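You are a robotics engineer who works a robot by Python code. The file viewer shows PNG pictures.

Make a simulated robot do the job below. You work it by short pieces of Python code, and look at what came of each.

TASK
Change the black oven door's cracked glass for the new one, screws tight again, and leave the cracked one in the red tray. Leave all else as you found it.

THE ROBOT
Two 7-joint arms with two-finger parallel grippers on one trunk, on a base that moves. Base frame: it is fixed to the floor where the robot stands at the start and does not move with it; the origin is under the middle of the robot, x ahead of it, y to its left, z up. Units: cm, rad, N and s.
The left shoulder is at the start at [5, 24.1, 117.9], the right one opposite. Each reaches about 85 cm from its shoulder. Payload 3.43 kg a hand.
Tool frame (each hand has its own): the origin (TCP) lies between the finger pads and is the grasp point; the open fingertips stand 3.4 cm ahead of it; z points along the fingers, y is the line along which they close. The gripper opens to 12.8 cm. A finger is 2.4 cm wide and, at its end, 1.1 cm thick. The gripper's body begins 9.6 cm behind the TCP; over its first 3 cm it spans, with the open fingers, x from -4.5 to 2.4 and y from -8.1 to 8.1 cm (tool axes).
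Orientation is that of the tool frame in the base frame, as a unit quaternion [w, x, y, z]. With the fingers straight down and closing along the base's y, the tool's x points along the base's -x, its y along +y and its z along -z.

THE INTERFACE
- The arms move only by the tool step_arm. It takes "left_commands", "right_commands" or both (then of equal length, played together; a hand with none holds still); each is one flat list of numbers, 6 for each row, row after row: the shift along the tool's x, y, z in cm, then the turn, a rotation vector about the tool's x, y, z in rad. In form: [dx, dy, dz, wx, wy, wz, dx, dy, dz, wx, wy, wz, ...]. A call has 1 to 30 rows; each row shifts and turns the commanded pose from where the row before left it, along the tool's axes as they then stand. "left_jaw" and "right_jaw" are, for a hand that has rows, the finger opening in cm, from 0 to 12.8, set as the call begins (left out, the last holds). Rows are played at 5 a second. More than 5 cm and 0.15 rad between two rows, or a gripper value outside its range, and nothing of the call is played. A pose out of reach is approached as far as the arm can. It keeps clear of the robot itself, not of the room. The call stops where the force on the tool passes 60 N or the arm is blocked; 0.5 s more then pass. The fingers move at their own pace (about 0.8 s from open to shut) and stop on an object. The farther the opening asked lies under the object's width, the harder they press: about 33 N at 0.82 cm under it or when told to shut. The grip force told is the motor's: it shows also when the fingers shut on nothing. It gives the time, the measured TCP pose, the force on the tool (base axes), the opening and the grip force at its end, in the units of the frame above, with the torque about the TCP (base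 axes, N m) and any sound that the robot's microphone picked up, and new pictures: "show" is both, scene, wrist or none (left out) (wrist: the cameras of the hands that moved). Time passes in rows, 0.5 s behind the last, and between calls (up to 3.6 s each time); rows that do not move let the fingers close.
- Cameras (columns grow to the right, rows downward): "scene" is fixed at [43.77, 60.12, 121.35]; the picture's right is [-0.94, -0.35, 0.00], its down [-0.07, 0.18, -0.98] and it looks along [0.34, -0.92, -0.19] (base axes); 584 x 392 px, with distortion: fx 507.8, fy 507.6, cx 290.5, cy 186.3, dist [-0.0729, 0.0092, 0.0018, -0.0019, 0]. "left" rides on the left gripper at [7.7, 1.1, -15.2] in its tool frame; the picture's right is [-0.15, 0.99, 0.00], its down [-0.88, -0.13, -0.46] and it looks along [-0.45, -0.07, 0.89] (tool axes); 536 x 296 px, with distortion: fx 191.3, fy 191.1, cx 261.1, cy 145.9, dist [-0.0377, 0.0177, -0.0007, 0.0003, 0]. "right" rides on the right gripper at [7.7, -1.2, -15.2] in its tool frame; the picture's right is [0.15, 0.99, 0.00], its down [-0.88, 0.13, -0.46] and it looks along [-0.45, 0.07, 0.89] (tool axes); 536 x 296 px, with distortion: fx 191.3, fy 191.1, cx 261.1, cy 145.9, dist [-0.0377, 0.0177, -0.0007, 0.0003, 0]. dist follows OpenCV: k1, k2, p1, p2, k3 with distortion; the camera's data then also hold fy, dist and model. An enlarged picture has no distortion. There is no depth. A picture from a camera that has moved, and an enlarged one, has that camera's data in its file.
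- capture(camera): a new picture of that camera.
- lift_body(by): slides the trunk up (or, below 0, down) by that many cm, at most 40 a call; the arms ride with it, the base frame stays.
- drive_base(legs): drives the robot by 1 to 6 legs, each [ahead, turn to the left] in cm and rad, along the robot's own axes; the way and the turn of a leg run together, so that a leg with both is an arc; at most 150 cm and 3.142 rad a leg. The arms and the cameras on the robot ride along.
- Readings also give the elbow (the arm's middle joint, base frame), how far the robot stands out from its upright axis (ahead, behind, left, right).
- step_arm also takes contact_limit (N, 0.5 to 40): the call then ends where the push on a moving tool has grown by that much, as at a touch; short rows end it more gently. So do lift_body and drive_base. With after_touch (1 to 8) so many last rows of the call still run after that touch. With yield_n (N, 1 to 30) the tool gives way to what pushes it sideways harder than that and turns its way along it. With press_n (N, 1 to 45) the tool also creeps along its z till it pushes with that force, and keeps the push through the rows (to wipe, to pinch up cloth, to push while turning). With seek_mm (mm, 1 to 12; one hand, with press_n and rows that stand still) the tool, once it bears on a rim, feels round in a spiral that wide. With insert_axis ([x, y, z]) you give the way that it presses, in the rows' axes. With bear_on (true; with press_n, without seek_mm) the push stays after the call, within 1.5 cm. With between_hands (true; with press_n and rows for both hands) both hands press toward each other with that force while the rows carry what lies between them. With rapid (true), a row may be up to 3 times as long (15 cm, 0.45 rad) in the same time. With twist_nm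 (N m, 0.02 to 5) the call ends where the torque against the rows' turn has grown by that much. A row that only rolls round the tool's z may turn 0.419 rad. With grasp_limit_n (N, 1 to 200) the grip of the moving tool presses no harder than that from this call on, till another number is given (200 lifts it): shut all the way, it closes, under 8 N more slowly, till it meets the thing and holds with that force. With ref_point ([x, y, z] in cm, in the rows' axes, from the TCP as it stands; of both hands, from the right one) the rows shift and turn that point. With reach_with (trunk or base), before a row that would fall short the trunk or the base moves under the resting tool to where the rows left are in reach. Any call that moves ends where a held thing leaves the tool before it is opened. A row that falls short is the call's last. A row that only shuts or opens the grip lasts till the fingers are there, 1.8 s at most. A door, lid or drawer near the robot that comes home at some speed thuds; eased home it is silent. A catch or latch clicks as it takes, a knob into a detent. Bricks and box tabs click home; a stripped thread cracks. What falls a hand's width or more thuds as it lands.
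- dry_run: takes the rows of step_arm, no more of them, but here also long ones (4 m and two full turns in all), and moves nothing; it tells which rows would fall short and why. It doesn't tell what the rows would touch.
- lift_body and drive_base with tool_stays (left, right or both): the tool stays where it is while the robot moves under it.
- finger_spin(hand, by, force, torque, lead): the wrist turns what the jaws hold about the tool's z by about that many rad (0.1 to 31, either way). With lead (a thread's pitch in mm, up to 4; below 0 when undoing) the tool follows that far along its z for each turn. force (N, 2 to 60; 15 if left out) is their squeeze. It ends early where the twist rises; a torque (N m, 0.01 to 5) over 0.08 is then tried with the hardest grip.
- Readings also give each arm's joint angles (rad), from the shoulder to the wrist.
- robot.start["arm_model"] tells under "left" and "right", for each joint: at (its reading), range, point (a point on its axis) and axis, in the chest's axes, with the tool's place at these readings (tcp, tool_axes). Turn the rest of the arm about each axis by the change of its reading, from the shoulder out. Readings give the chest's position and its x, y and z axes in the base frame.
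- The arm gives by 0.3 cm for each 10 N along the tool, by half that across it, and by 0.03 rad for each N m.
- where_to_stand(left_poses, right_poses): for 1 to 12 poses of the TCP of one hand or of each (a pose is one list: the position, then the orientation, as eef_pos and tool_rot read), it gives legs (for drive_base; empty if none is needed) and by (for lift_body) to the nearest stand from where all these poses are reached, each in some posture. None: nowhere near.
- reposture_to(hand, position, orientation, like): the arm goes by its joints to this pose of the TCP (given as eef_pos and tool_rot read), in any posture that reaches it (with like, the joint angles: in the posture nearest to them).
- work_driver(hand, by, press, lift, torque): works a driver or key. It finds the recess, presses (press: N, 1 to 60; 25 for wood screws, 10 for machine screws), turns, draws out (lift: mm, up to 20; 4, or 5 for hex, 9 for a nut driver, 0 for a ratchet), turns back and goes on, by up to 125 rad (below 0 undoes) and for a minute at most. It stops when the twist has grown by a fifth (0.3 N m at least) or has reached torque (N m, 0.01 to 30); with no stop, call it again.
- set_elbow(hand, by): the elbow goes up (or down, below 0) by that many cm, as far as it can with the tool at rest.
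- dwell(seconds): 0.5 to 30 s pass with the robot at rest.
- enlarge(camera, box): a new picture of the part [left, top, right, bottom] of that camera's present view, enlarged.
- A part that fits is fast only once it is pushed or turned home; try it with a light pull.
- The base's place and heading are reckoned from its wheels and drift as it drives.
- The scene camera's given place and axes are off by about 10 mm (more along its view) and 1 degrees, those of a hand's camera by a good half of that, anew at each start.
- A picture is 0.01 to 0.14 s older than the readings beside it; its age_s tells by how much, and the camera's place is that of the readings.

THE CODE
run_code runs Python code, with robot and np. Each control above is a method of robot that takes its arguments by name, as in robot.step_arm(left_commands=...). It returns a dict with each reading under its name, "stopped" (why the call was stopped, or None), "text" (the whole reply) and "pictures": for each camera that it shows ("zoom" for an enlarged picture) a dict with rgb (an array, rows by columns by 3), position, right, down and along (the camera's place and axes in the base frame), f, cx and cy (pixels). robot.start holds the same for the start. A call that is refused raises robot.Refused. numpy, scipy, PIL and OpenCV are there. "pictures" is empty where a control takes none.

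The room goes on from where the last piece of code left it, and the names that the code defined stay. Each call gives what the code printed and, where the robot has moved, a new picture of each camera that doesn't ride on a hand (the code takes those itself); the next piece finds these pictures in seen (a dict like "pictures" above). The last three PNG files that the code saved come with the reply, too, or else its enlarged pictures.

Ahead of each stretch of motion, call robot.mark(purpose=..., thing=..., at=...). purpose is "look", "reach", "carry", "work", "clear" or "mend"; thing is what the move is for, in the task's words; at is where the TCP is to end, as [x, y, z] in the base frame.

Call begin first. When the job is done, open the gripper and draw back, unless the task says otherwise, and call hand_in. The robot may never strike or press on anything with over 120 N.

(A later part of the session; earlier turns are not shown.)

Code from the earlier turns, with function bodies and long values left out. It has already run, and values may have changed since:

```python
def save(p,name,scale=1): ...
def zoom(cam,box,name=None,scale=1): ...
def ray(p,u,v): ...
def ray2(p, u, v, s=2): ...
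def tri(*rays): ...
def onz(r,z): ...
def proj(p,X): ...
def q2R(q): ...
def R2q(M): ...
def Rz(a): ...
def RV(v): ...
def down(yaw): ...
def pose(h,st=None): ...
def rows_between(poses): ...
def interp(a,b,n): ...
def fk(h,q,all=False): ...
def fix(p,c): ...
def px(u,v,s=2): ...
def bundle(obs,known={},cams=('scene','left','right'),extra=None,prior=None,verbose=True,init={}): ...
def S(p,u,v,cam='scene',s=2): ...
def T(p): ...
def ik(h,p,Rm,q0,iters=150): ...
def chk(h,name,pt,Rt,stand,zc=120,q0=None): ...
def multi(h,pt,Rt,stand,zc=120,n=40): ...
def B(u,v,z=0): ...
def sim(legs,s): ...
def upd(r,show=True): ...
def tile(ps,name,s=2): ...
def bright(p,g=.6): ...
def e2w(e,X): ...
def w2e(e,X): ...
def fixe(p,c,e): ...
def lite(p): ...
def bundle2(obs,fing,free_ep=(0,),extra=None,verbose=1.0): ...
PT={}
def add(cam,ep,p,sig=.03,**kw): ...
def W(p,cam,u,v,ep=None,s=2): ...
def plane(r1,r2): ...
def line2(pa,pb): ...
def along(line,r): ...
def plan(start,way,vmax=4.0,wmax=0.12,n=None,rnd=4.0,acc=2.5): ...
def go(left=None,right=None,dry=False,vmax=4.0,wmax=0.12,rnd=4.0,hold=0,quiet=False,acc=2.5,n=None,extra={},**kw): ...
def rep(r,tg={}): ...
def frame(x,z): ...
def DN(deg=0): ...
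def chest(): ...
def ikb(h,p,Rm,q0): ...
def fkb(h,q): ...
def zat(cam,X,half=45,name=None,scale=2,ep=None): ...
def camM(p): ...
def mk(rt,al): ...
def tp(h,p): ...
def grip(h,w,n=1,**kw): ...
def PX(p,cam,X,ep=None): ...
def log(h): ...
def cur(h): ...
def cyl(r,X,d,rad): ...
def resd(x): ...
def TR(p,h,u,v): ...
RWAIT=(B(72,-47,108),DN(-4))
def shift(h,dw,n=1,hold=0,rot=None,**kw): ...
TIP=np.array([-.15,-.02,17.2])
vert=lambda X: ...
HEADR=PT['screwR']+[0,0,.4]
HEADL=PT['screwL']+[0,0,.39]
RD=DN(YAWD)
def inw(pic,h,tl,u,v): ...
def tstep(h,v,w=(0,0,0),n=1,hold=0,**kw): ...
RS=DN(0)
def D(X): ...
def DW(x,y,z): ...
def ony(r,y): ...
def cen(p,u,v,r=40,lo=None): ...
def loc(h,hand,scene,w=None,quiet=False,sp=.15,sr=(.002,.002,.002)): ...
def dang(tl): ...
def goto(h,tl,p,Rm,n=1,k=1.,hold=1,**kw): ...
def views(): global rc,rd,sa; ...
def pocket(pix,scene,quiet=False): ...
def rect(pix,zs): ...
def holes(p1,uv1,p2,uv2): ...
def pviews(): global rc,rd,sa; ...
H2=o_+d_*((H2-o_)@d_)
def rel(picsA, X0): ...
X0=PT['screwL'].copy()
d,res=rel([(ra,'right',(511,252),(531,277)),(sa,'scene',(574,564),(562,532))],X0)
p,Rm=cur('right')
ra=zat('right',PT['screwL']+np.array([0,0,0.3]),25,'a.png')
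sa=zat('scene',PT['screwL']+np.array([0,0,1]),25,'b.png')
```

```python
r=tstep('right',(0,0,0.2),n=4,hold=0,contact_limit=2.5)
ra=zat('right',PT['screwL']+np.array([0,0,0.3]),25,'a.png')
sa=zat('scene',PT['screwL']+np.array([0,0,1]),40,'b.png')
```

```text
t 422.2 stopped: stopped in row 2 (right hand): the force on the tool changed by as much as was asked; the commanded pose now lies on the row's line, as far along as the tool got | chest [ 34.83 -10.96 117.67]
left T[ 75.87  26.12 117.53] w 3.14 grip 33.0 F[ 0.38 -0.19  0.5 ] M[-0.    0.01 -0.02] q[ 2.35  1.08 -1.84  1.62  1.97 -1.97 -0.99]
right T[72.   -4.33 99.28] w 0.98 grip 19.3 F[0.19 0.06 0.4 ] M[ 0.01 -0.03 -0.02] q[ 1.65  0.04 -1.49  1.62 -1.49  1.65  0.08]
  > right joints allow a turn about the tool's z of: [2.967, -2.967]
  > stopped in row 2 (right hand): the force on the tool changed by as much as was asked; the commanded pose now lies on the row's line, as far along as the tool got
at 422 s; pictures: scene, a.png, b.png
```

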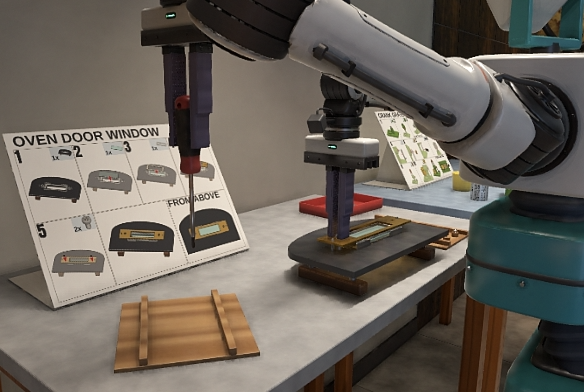

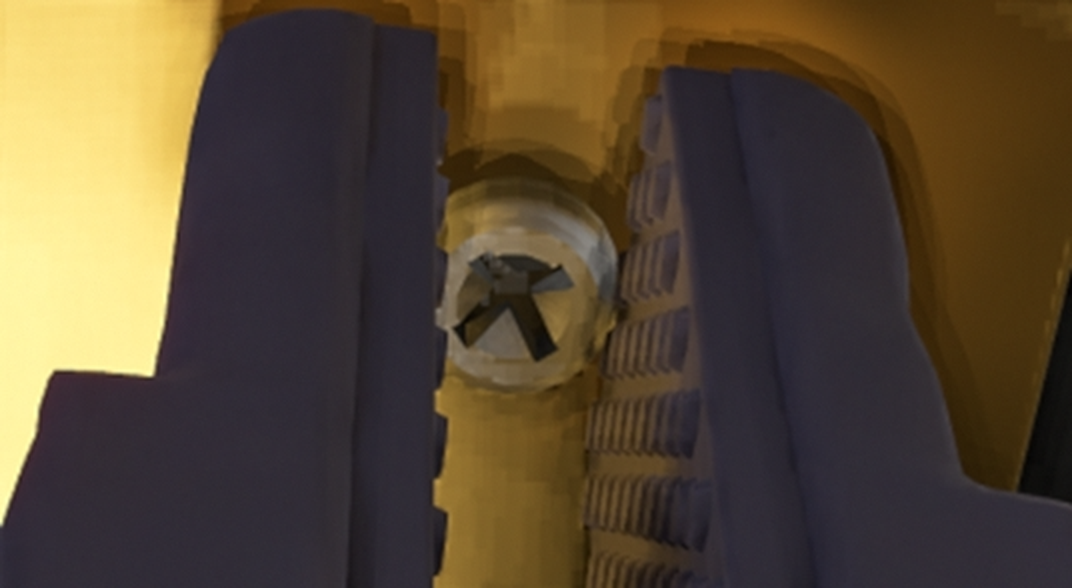

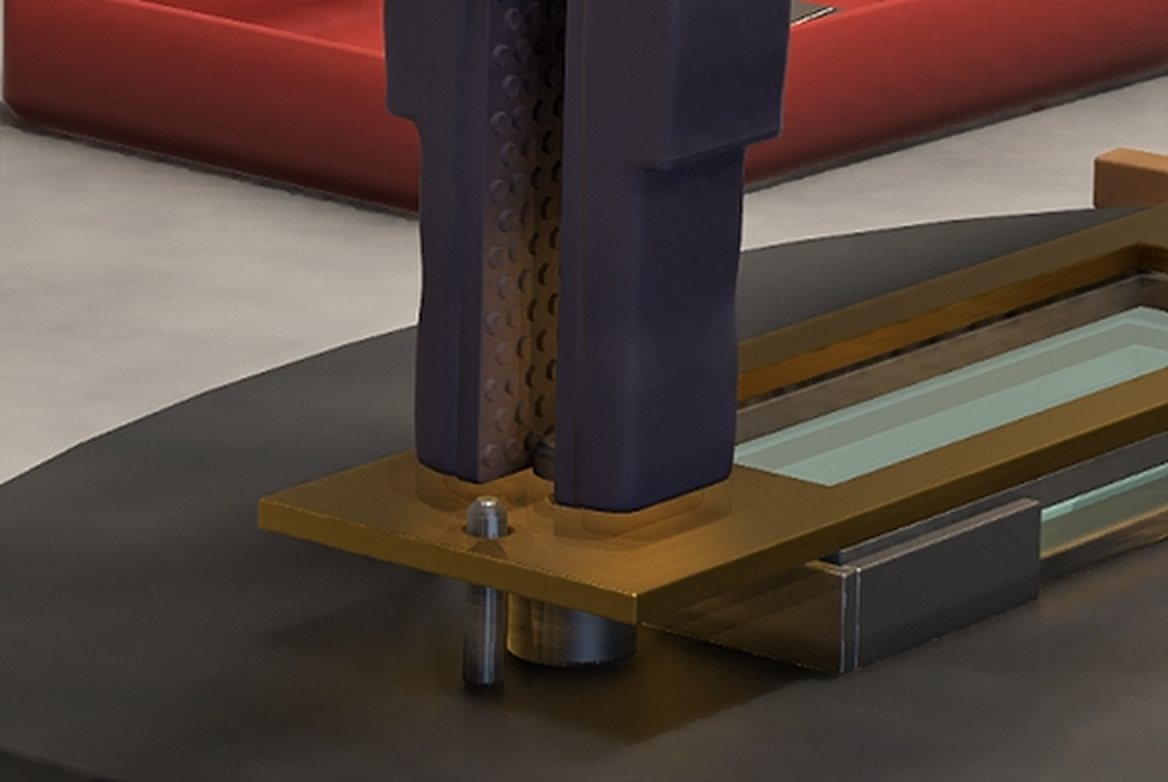

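```python
p,Rm=cur('right')
PL_INS=p.copy()
hv=H2+B(0,-.1,0)+np.array([0,0,3.0+1.2])
print(T(H2),T(hv))
robot.mark(purpose="clear",thing="screw",at=[float(x) for x in p+np.array([0,0,2.5])])
r=grip('right',2.2,n=2)
robot.mark(purpose="reach",thing="second screw",at=[float(x) for x in hv])
r=go(right=[(p+np.array([0,0,3.0]),Rm),(np.array([hv[0],hv[1],102.5]),RS),(hv,RS)],rnd=2.0,hold=1)
sa=zat('scene',PT['screwL']+np.array([0,0,1]),40,'c.png')
ra=zat('right',H2,35,'a.png')
sa=zat('scene',H2+np.array([0,0,1]),25,'b.png')
```

```text
[ 65.03 -43.23  90.29] [ 65.03 -43.33  94.49]
t 422.9 stopped: None | chest [ 34.83 -10.96 117.67]
left T[ 75.88  26.13 117.54] w 3.14 grip 32.2 F[-0.19  0.25 -0.1 ] M[ 0.01 -0.01  0.  ] q[ 2.35  1.08 -1.84  1.62  1.97 -1.97 -0.99]
right T[72.   -4.33 99.27] w 2.18 grip 0.1 F[-0.09  0.92 -0.1 ] M[0.01 0.01 0.01] q[ 1.65  0.04 -1.49  1.62 -1.49  1.65  0.07]
  > right joints allow a turn about the tool's z of: [2.967, -2.967]
t 426.3 stopped: None | chest [ 34.85 -10.97 117.67]
left T[ 75.89  26.12 117.53] w 3.14 grip 33.1 F[-0.94  0.64 -0.4 ] M[-0.01  0.02 -0.01] q[ 2.35  1.08 -1.84  1.62  1.97 -1.97 -0.99]
right T[ 65.09 -43.31  94.26] w 2.18 grip 0.0 F[ 0.41  0.03 -0.4 ] M[ 0.03 -0.01 -0.01] q[ 1.36  1.46 -1.35  2.37 -1.57  1.6  -0.67] err [ 0.05  0.02 -0.23] [0.23 0.12 0.02] deg
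  > right joints allow a turn about the tool's z of: [3.665, -2.269]
at 426 s; pictures: scene, c.png, a.png, b.png
```

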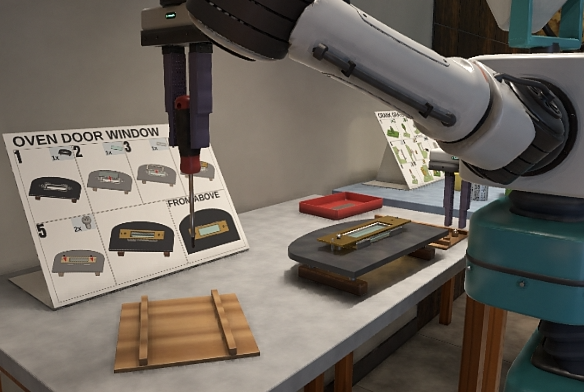

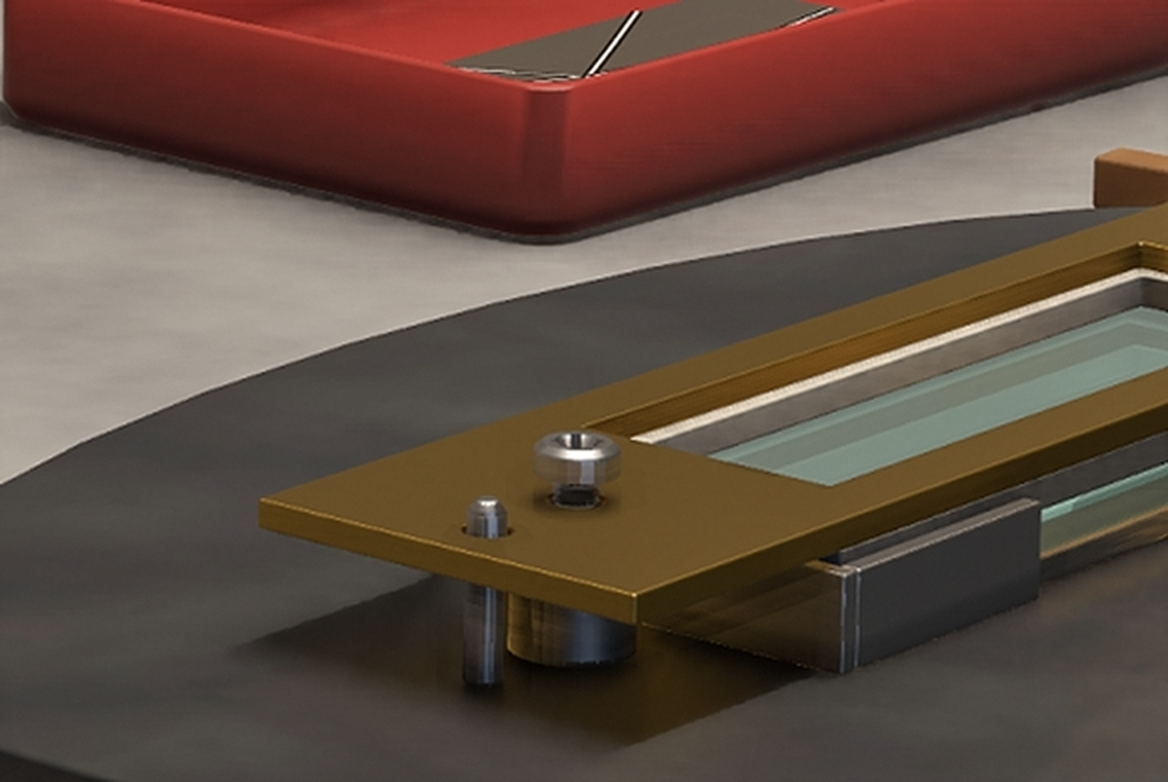

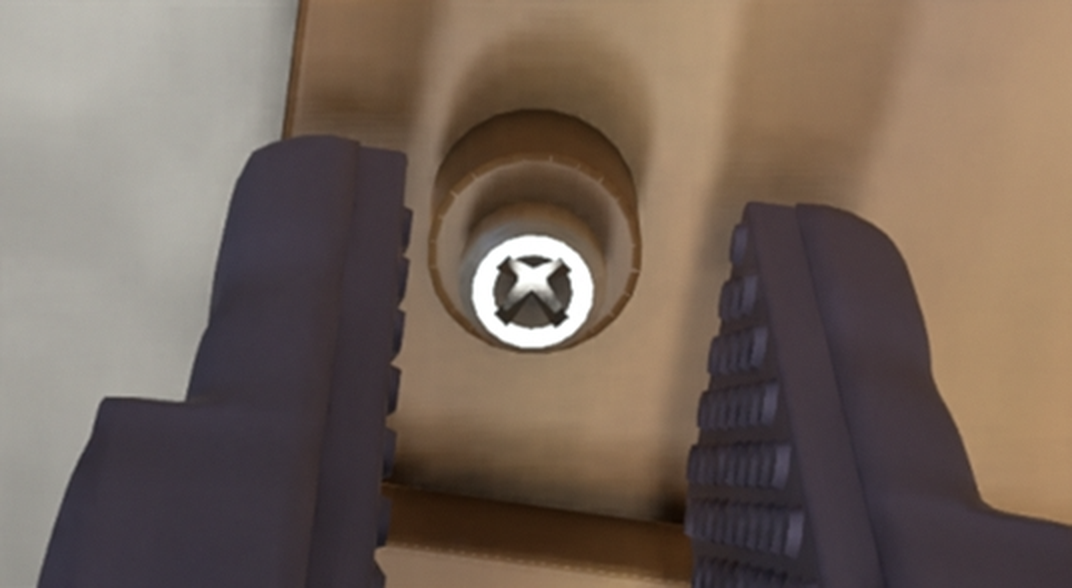

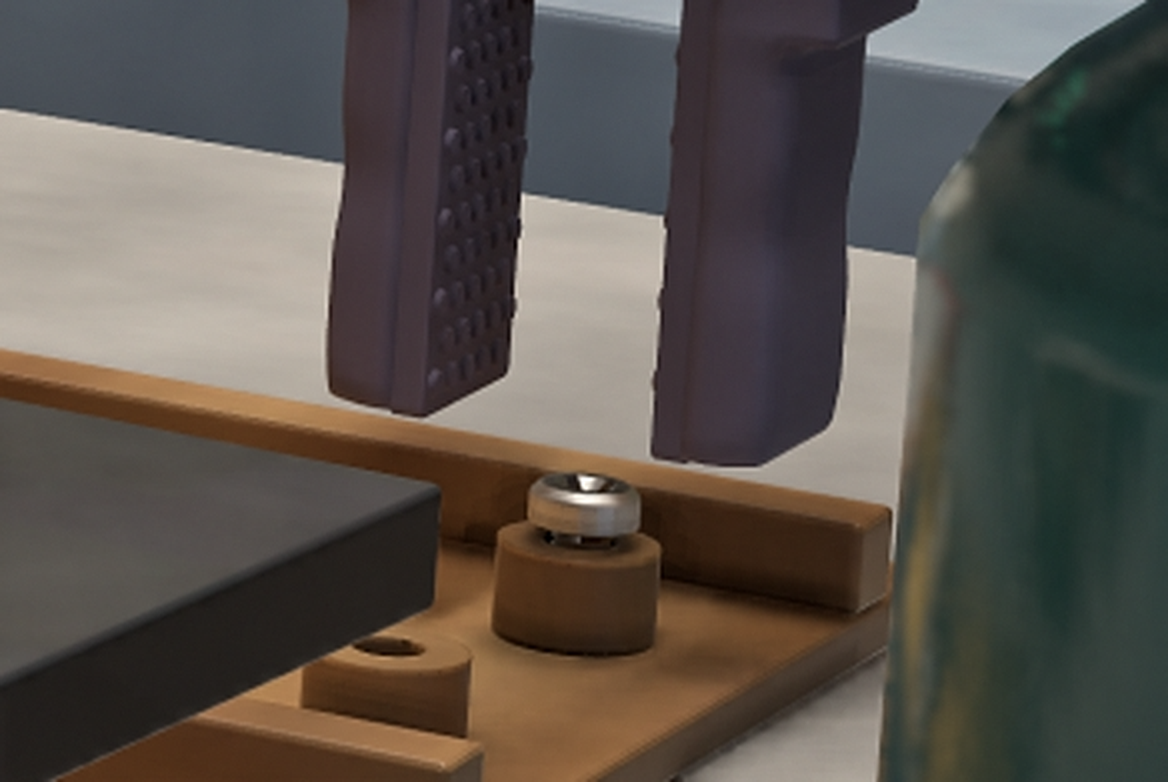

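```python
tl=loc('right',[(ra,H2,(532,292))],[(sa,(1,1),(428,416)),(sa,(1,-1),(652,460))])
print(tl)
pt,Rt=tl[0],tl[1]
print('head in tool',Rt.T@(H2-pt))
o,d=TR(ra,'right',532,292)
for z in (3.8,3.9,4.0,4.1): print(z,o+d*(z-o[2])/d[2])
print(PX(sa,'scene',H2))
```

```text
loc shift [0.04 0.02 0.06] [ 0.01 -0.02  0.01] res mm 0.23497247681606068
(array([ 48.6 , -61.24,  94.38]), array([[ 0.31,  0.95,  0.  ],
       [ 0.95, -0.31,  0.  ],
       [ 0.  , -0.  , -1.  ]]))
head in tool [-0.02 -0.1   4.09]
3.8 [ 0.09 -0.14  3.8 ]
3.9 [ 0.05 -0.14  3.9 ]
4.0 [ 0.01 -0.13  4.  ]
4.1 [-0.03 -0.12  4.1 ]
[586.05 483.5 ]
at 426 s; pictures: none, as the robot has not moved
```

```python
r=tstep('right',(-0.02,-0.08,1.03),n=4,hold=1,contact_limit=4)
ra=zat('right',H2,35,'a.png')
sa=zat('scene',H2+np.array([0,0,1]),25,'b.png')
```

```text
t 427.5 stopped: None | chest [ 34.83 -10.96 117.67]
left T[ 75.87  26.12 117.54] w 3.14 grip 32.8 F[ 0.28 -0.54 -0.4 ] M[-0.   -0.02 -0.04] q[ 2.35  1.08 -1.84  1.62  1.97 -1.97 -0.99]
right T[ 64.78 -43.53  93.27] w 2.18 grip 0.1 F[-1.1   1.12  0.4 ] M[ 0.03  0.02 -0.01] q[ 1.34  1.47 -1.36  2.37 -1.6   1.57 -0.68]
  > right joints allow a turn about the tool's z of: [3.665, -2.269]
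at 428 s; pictures: scene, a.png, b.png
```

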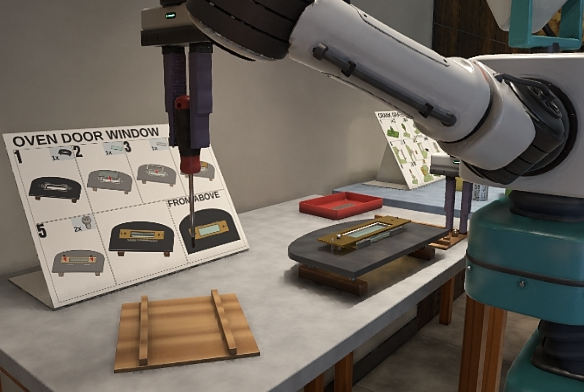

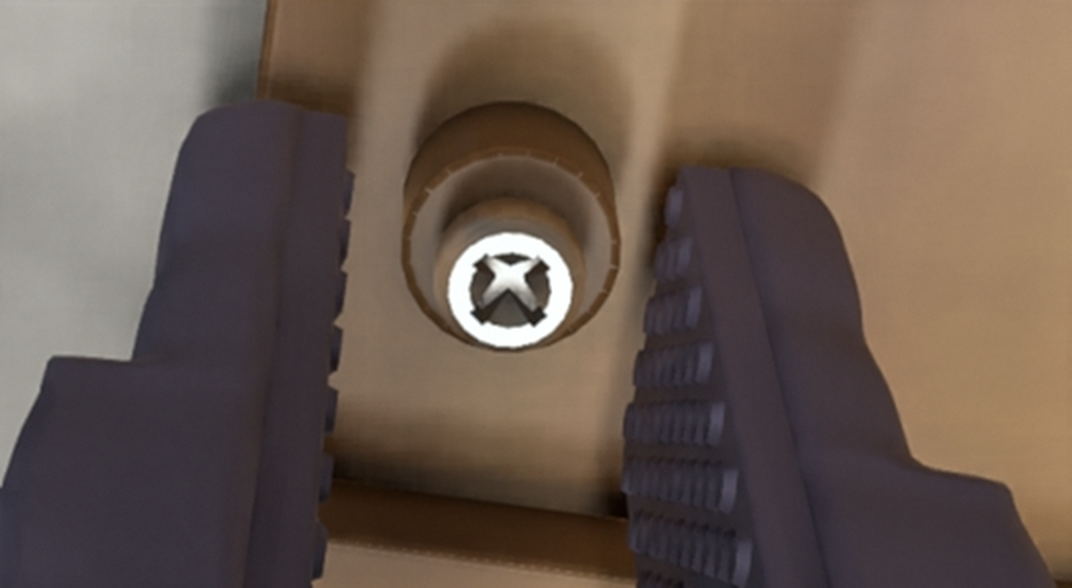

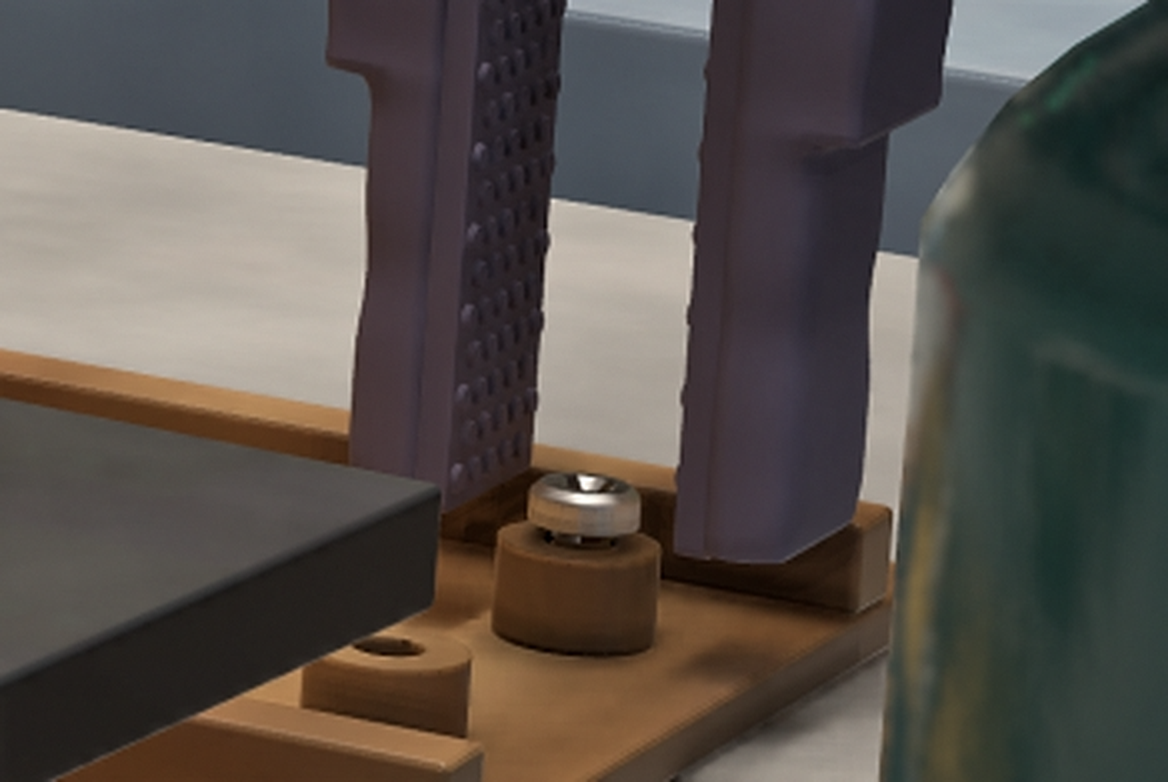

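```python
tl=loc('right',[(ra,H2,(509,291))],[(sa,(1,-1),(675,555))])
pt,Rt=tl[0],tl[1]
print('head in tool',Rt.T@(H2-pt))
o,d=TR(ra,'right',509,291)
for z in (2.9,3.0,3.1): print(z,o+d*(z-o[2])/d[2])
```

```text
loc shift [0.14 0.05 0.01] [ 0.   -0.    0.01] res mm 0.2945826918179277
head in tool [0.16 0.13 3.08]
2.9 [0.23 0.09 2.9 ]
3.0 [0.19 0.1  3.  ]
3.1 [0.15 0.11 3.1 ]
at 428 s; pictures: none, as the robot has not moved
```

```python
r=tstep('right',(0.1,0.08,0.07),n=1,hold=0)
r=grip('right',0,n=2,grasp_limit_n=18)
ra=zat('right',H2,35,'a.png')
sa=zat('scene',H2+np.array([0,0,1]),25,'b.png')
```

```text
t 428.1 stopped: None | chest [ 34.84 -10.96 117.67]
left T[ 75.88  26.13 117.53] w 3.14 grip 33.1 F[ 0.25  0.19 -0.5 ] M[-0.01  0.03  0.02] q[ 2.35  1.08 -1.84  1.62  1.97 -1.97 -0.99]
right T[ 65.04 -43.41  93.22] w 2.18 grip 0.0 F[-0.03  0.1   0.9 ] M[-0.03 -0.05  0.  ] q[ 1.34  1.46 -1.36  2.37 -1.6   1.57 -0.67]
  > right joints allow a turn about the tool's z of: [3.665, -2.269]
t 429.4 stopped: None | chest [ 34.82 -10.96 117.68]
left T[ 75.87  26.13 117.53] w 3.14 grip 32.2 F[ 0.41  0.03 -1.4 ] M[ 0.02 -0.02 -0.01] q[ 2.35  1.08 -1.84  1.62  1.97 -1.97 -0.99]
right T[ 65.06 -43.4   93.23] w 0.97 grip 16.9 F[-0.45 -0.57  2.8 ] M[-0.02  0.02  0.  ] q[ 1.34  1.46 -1.36  2.37 -1.6   1.57 -0.67]
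  > right joints allow a turn about the tool's z of: [3.665, -2.269]
at 429 s; pictures: scene, a.png, b.png
```

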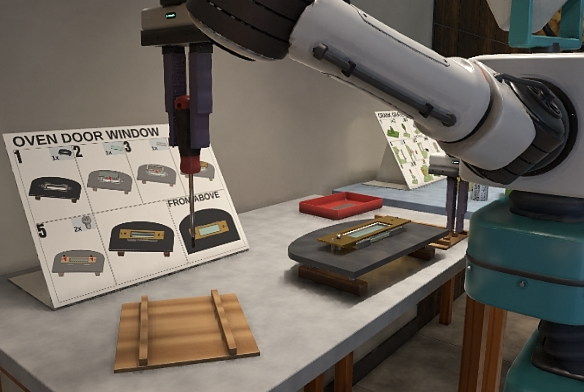

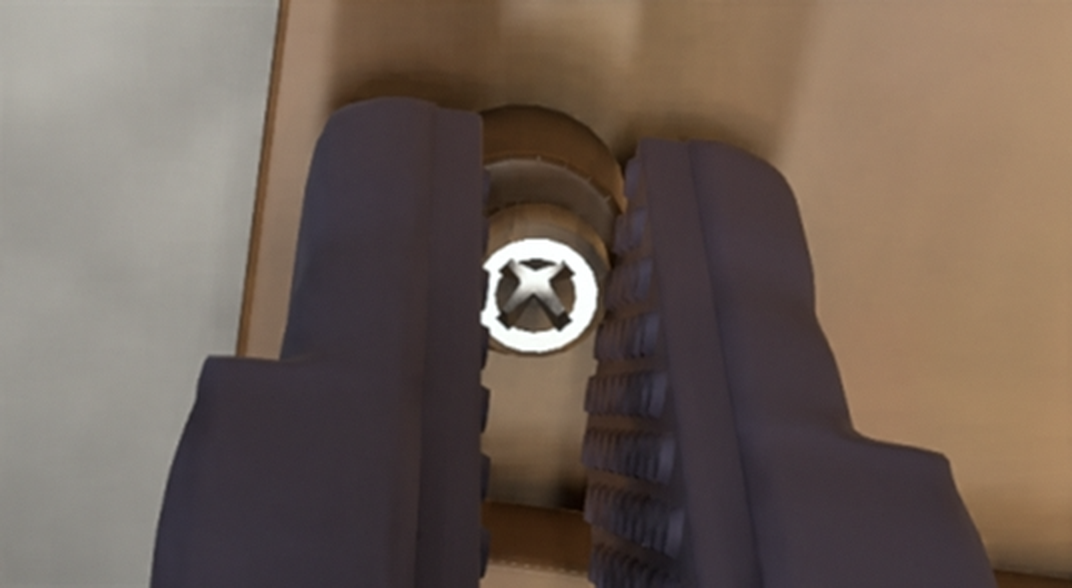

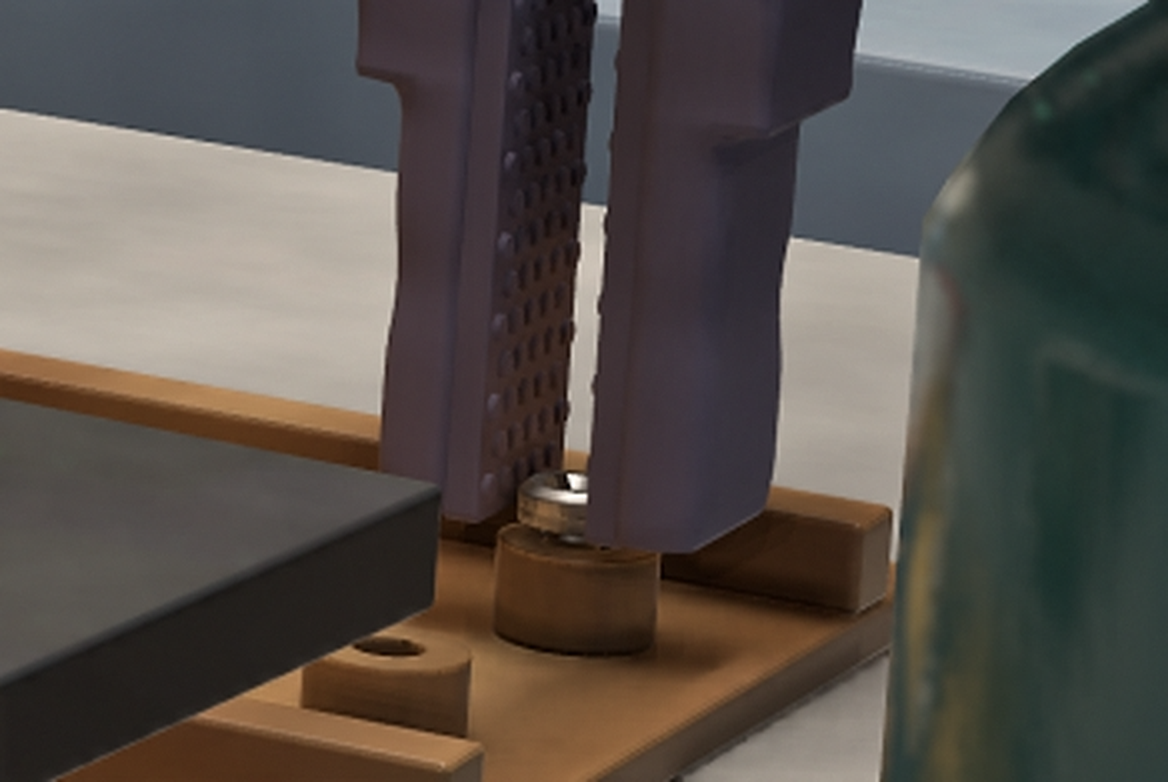

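```python
p,Rm=cur('right')
tg=PT['screwR']+B(0.02,-.05,0); tg[2]=100.75
robot.mark(purpose="carry",thing="second screw",at=[float(x) for x in np.array([tg[0],tg[1],99.3])])
r=shift('right',np.array([0,0,1.6]),n=3)
p,Rm=cur('right')
r=go(right=[(np.array([p[0],p[1],102.6]),RS),(tg+np.array([0,0,2.0]),RD),(tg,RD)],rnd=1.8,hold=1)
ra=zat('right',PT['screwR']+np.array([0,0,0.3]),25,'a.png')
sa=zat('scene',PT['screwR']+np.array([0,0,1]),22,'b.png')
```

```text
t 430.4 stopped: None | chest [ 34.83 -10.96 117.67]
left T[ 75.87  26.12 117.54] w 3.14 grip 32.6 F[-1.01 -0.12 -1.8 ] M[-0.03  0.01 -0.02] q[ 2.35  1.08 -1.84  1.62  1.97 -1.97 -0.99]
right T[ 64.85 -43.2   94.76] w 0.97 grip 17.0 F[ 0.29  0.09 -0.4 ] M[-0.    0.01 -0.02] q[ 1.37  1.47 -1.33  2.37 -1.55  1.61 -0.67]
  > right joints allow a turn about the tool's z of: [3.665, -2.269]
t 432.8 stopped: None | chest [ 34.82 -10.89 117.21]
left T[ 75.88  26.1  117.54] w 3.14 grip 32.8 F[-1.39  0.39  0.4 ] M[0.03 0.01 0.01] q[ 2.36  1.07 -1.84  1.61  1.97 -1.98 -0.99]
right T[ 71.   -22.55 101.05] w 0.97 grip 17.0 F[-0.19  0.57 -0.3 ] M[-0.01  0.01  0.03] q[ 1.64  0.62 -1.39  2.07 -1.42  1.74 -0.05] err [0.05 0.06 0.3 ] [-0.11  0.23 -0.19] deg
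  > right joints allow a turn about the tool's z of: [3.142, -2.967]
at 433 s; pictures: scene, a.png, b.png
```

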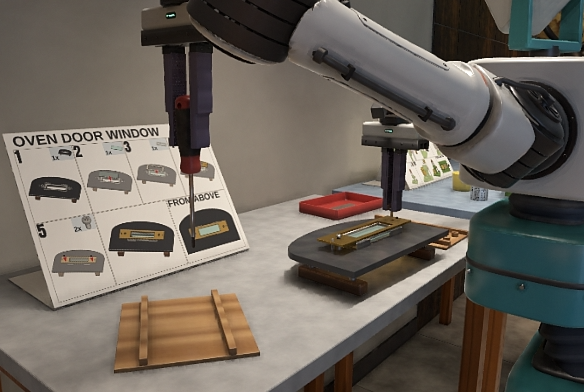

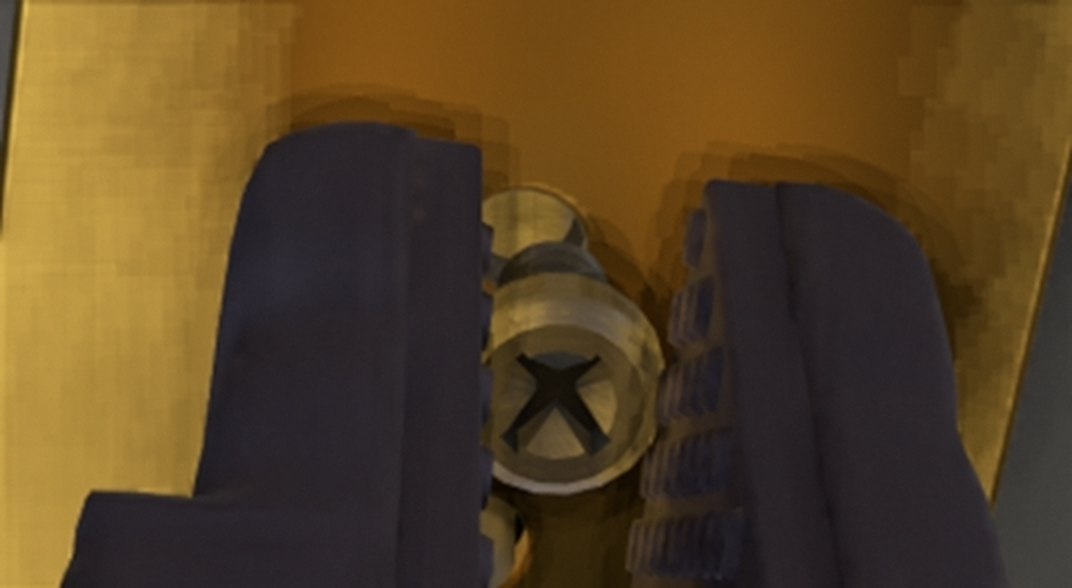

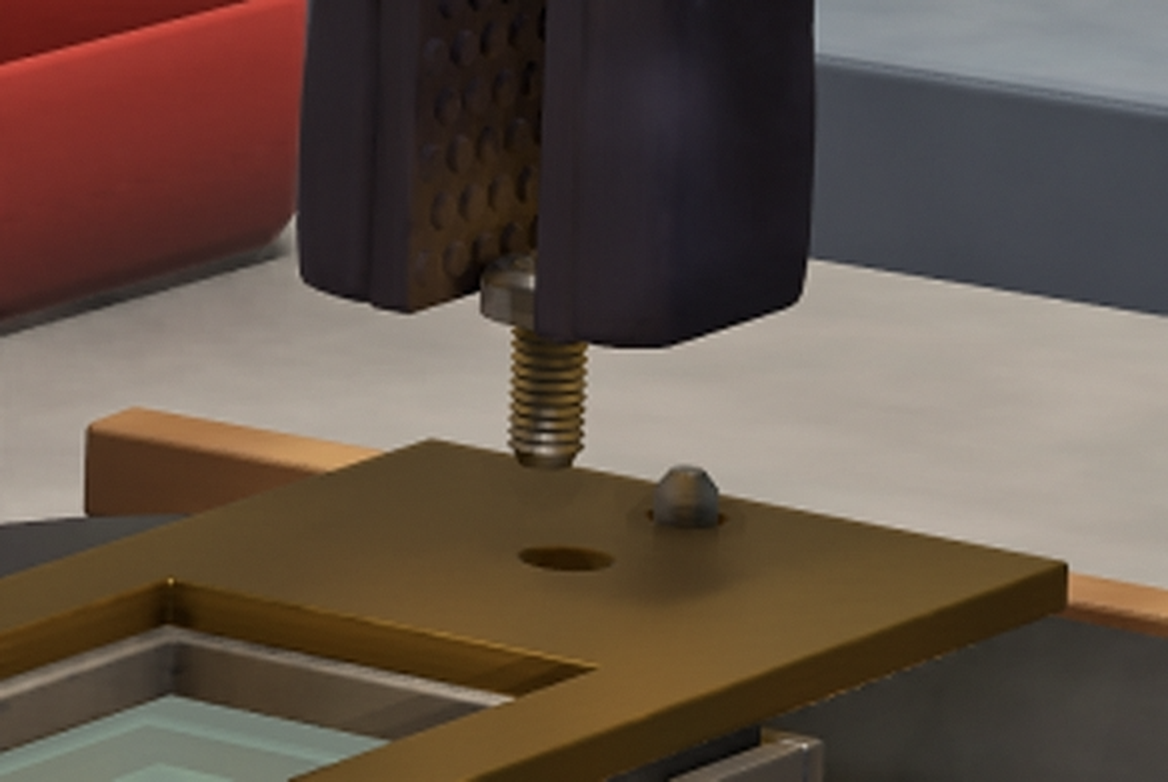

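```python
X1=PT['screwR'].copy(); X1[2]=95.67
d,res=rel([(ra,'right',(524,246),(550,289)),(sa,'scene',(566,558),(546,461))],X1)
p,Rm=cur('right')
print(d,res,Rm.T@d)
```

```text
[0.17 0.04 0.77] 0.01612357231886108 [ 0.1   0.14 -0.78]
at 433 s; pictures: none, as the robot has not moved
```

```python
r=tstep('right',(-0.08,-0.11,0.55),n=2,hold=1)
ra=zat('right',PT['screwR']+np.array([0,0,0.3]),25,'a.png')
sa=zat('scene',PT['screwR']+np.array([0,0,1]),22,'b.png')
```

```text
t 433.6 stopped: None | chest [ 34.83 -10.88 117.21]
left T[ 75.88  26.13 117.53] w 3.14 grip 32.6 F[ 0.    0.63 -0.3 ] M[-0.03  0.02  0.02] q[ 2.36  1.07 -1.84  1.61  1.97 -1.98 -0.99]
right T[ 70.86 -22.6  100.3 ] w 0.97 grip 16.6 F[-0.78  0.8   0.4 ] M[-0.02 -0.01  0.01] q[ 1.62  0.63 -1.4   2.08 -1.43  1.73 -0.04]
  > right joints allow a turn about the tool's z of: [3.142, -2.967]
at 434 s; pictures: scene, a.png, b.png
```

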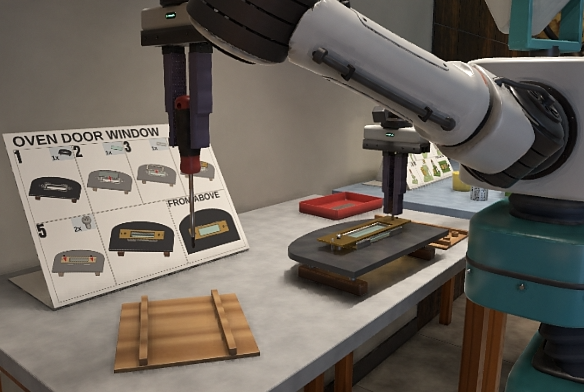

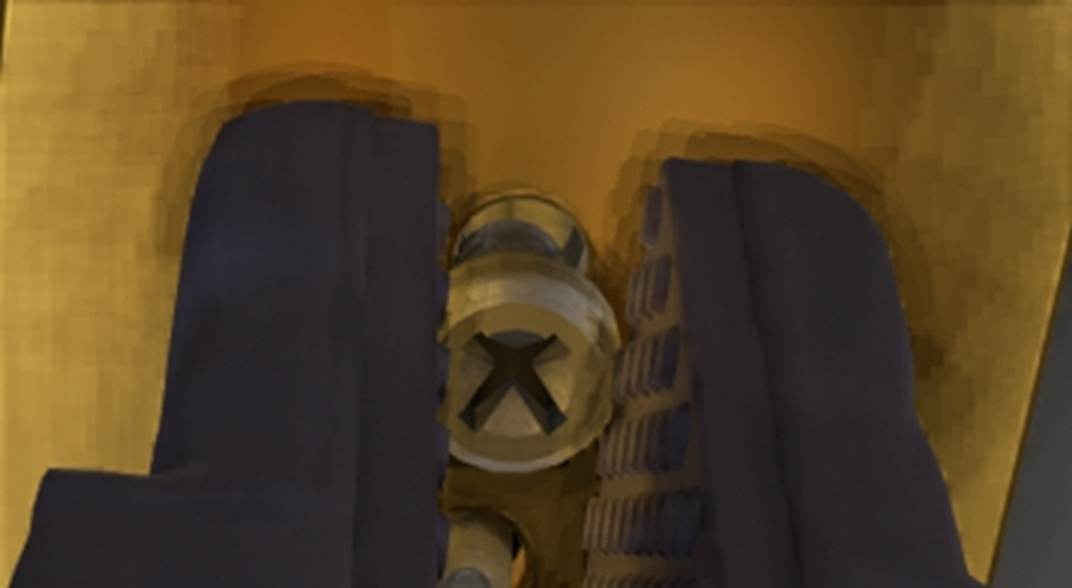

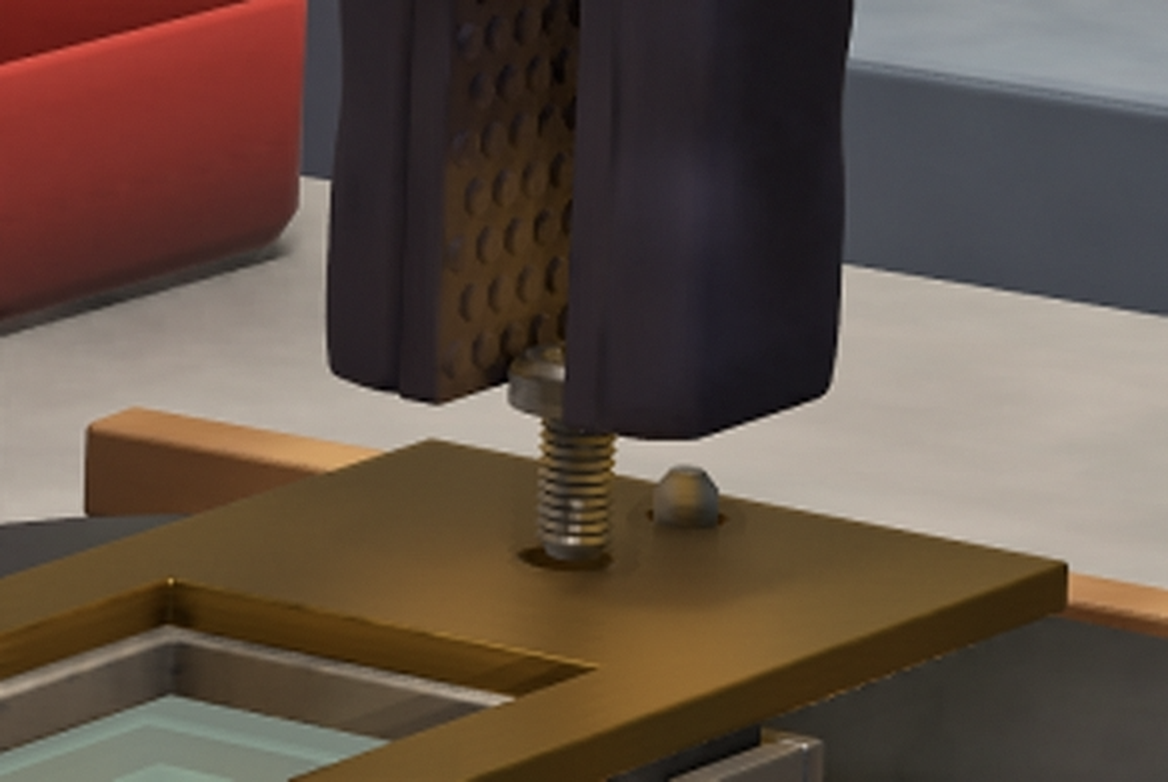

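```python
rows=[0.01,0.045,0.03,0,0,0]+[0,0,0.1,0,0,0]*10
r=robot.step_arm(right_commands=rows,contact_limit=3.0); upd(r,False); rep(r)
ra=zat('right',PT['screwR']+np.array([0,0,0.3]),25,'a.png')
sa=zat('scene',PT['screwR']+np.array([0,0,1]),40,'b.png')
```

```text
t 435.8 stopped: stopped in row 9 (right hand): the force on the tool changed by as much as was asked; the commanded pose now lies on the row's line, as far along as the tool got | chest [ 34.82 -10.88 117.2 ]
left T[ 75.87  26.12 117.53] w 3.14 grip 32.6 F[ 0.34 -0.41 -0.2 ] M[-0.01  0.01  0.04] q[ 2.36  1.07 -1.84  1.61  1.97 -1.98 -0.99]
right T[ 70.83 -22.69  99.44] w 0.96 grip 16.1 F[-0.73 -0.03 -0.6 ] M[ 0.01 -0.03  0.  ] q[ 1.61  0.63 -1.41  2.09 -1.45  1.72 -0.04]
  > right joints allow a turn about the tool's z of: [2.967, -2.967]
  > stopped in row 9 (right hand): the force on the tool changed by as much as was asked; the commanded pose now lies on the row's line, as far along as the tool got
at 436 s; pictures: scene, a.png, b.png
```

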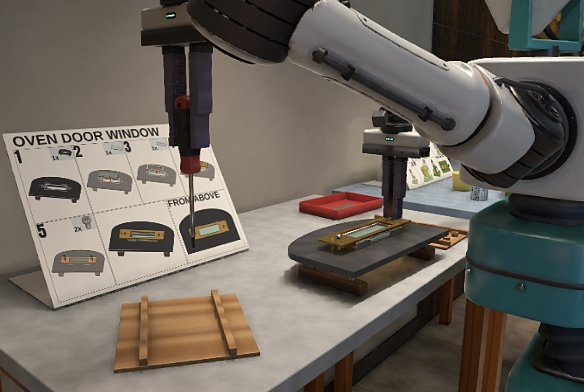

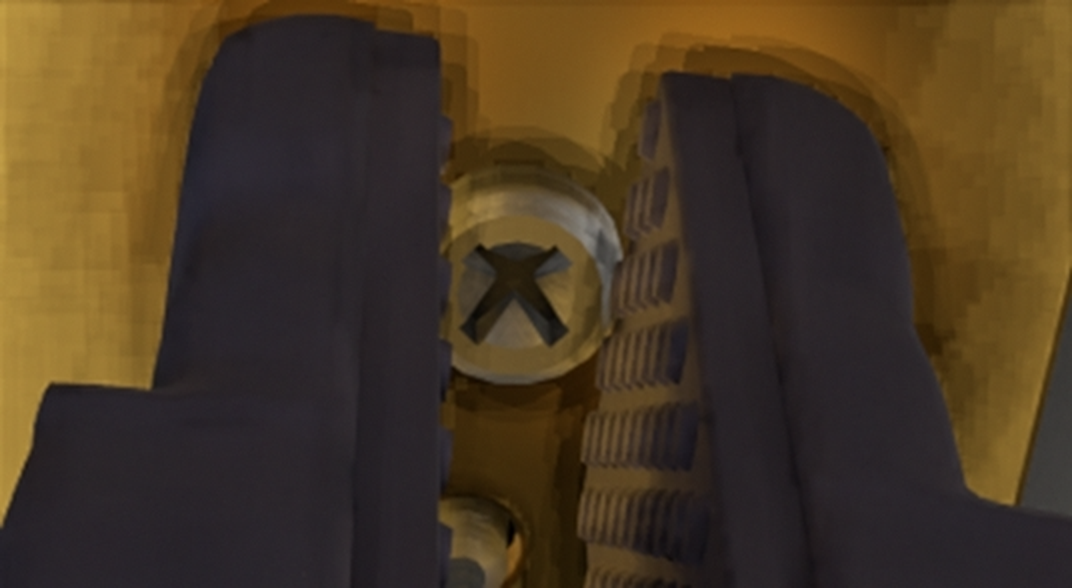

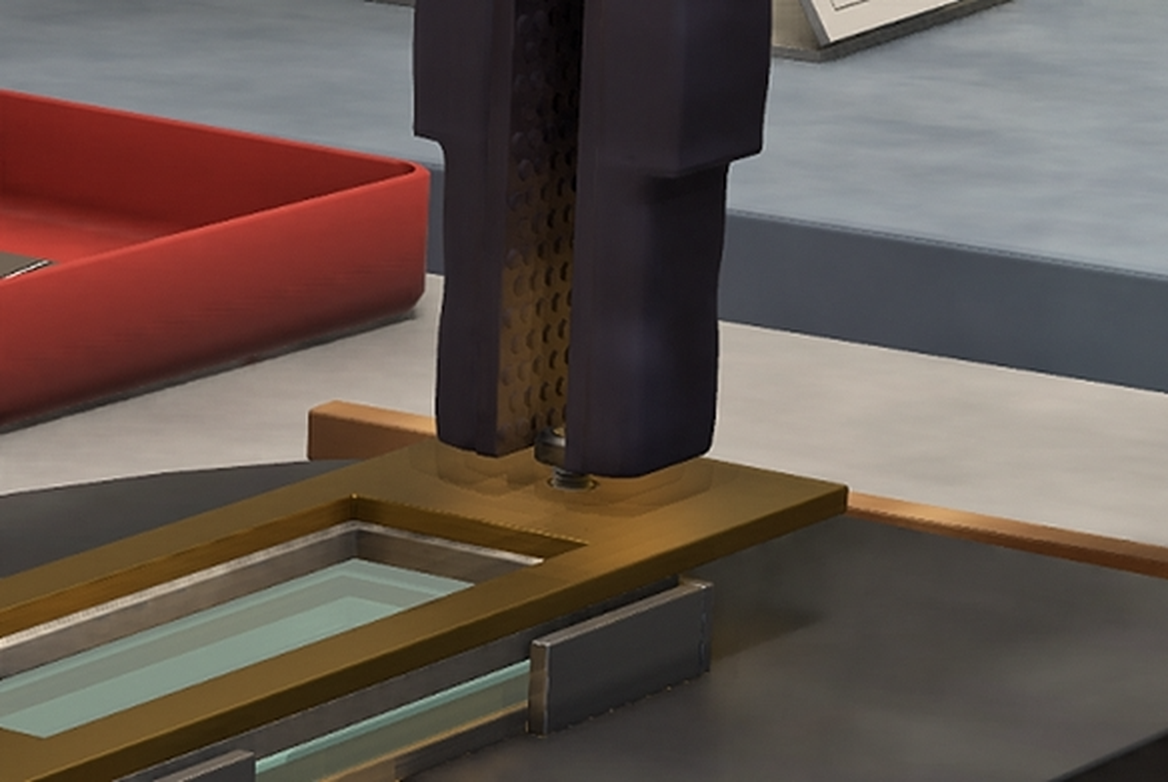

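```python
p,Rm=cur('right'); pl,Rl=cur('left')
print(TIP,T(HEADL),T(HEADR),T(RWAIT[0]))
RL=DN(22)
hL=PT['screwL']+B(0,-.08,0); hL[2]=96.43
tgt=hL+np.array([0,0,0.9])-RL@np.array(TIP)
print(T(tgt))
robot.mark(purpose="clear",thing="second screw",at=[float(x) for x in RWAIT[0]])
r=grip('right',2.2,n=2)
r=shift('right',np.array([0,0,2.5]),n=1)
robot.mark(purpose="reach",thing="left screw, with the screwdriver",at=[float(x) for x in tgt])
r=go(left=[(tgt+np.array([0,0,3.0]),RL),(tgt,RL)],right=[(p+B(0,-6,7),Rm),RWAIT],rnd=2.5,hold=1)
la=zat('left',hL+np.array([0,0,0.5]),22,'a.png')
sa=zat('scene',PT['screwL']+np.array([0,0,1]),25,'b.png')
sb=zat('scene',PT['screwR']+np.array([0,0,1]),40,'c.png')
```

```text
[-0.15 -0.02 17.2 ] [72.08 -4.24 96.42] [ 70.93 -22.57  96.41] [ 72. -47. 108.]
[ 72.04  -4.18 114.53]
t 436.5 stopped: None | chest [ 34.82 -10.88 117.21]
left T[ 75.87  26.12 117.54] w 3.14 grip 33.0 F[-0.32 -0.95 -0.4 ] M[-0.   -0.02 -0.04] q[ 2.36  1.07 -1.84  1.61  1.97 -1.98 -0.99]
right T[ 70.85 -22.73  99.57] w 2.24 grip 0.1 F[ 0.57 -0.13 -0.1 ] M[0.02 0.02 0.  ] q[ 1.61  0.64 -1.41  2.09 -1.45  1.72 -0.05]
  > right joints allow a turn about the tool's z of: [2.967, -2.967]
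t 437.2 stopped: None | chest [ 34.83 -10.89 117.2 ]
left T[ 75.88  26.12 117.53] w 3.14 grip 33.2 F[-0.13 -0.25 -0.3 ] M[-0.01  0.01  0.  ] q[ 2.36  1.07 -1.84  1.61  1.97 -1.98 -0.99]
right T[ 71.09 -22.8  102.05] w 2.24 grip 0.1 F[ 0.79 -0.16 -0.1 ] M[ 0.02 -0.07 -0.02] q[ 1.65  0.63 -1.37  2.06 -1.39  1.76 -0.05]
  > right joints allow a turn about the tool's z of: [3.142, -2.967]
t 439.5 stopped: None | chest [ 34.78 -10.81 117.15]
left T[ 72.2   -4.19 114.29] w 3.14 grip 32.8 F[-1.16  0.67 -1.5 ] M[ 0.03 -0.01 -0.02] q[ 2.33  0.41 -1.8   1.75  2.26 -1.57  0.07] err [ 0.16 -0.02 -0.24] [0.15 0.06 0.05] deg
right T[ 71.71 -47.17 107.88] w 2.24 grip 0.1 F[ 0.73  0.03 -0.1 ] M[-0.02  0.   -0.02] q[ 1.75  1.28 -1.28  1.97 -1.34  1.97 -0.76] err [-0.29 -0.17 -0.12] [-0.07 -0.09 -0.02] deg
  > left joints allow a turn about the tool's z of: [3.316, -3.316]
  > right joints allow a turn about the tool's z of: [3.665, -2.269]
at 440 s; pictures: scene, a.png, b.png, c.png
```

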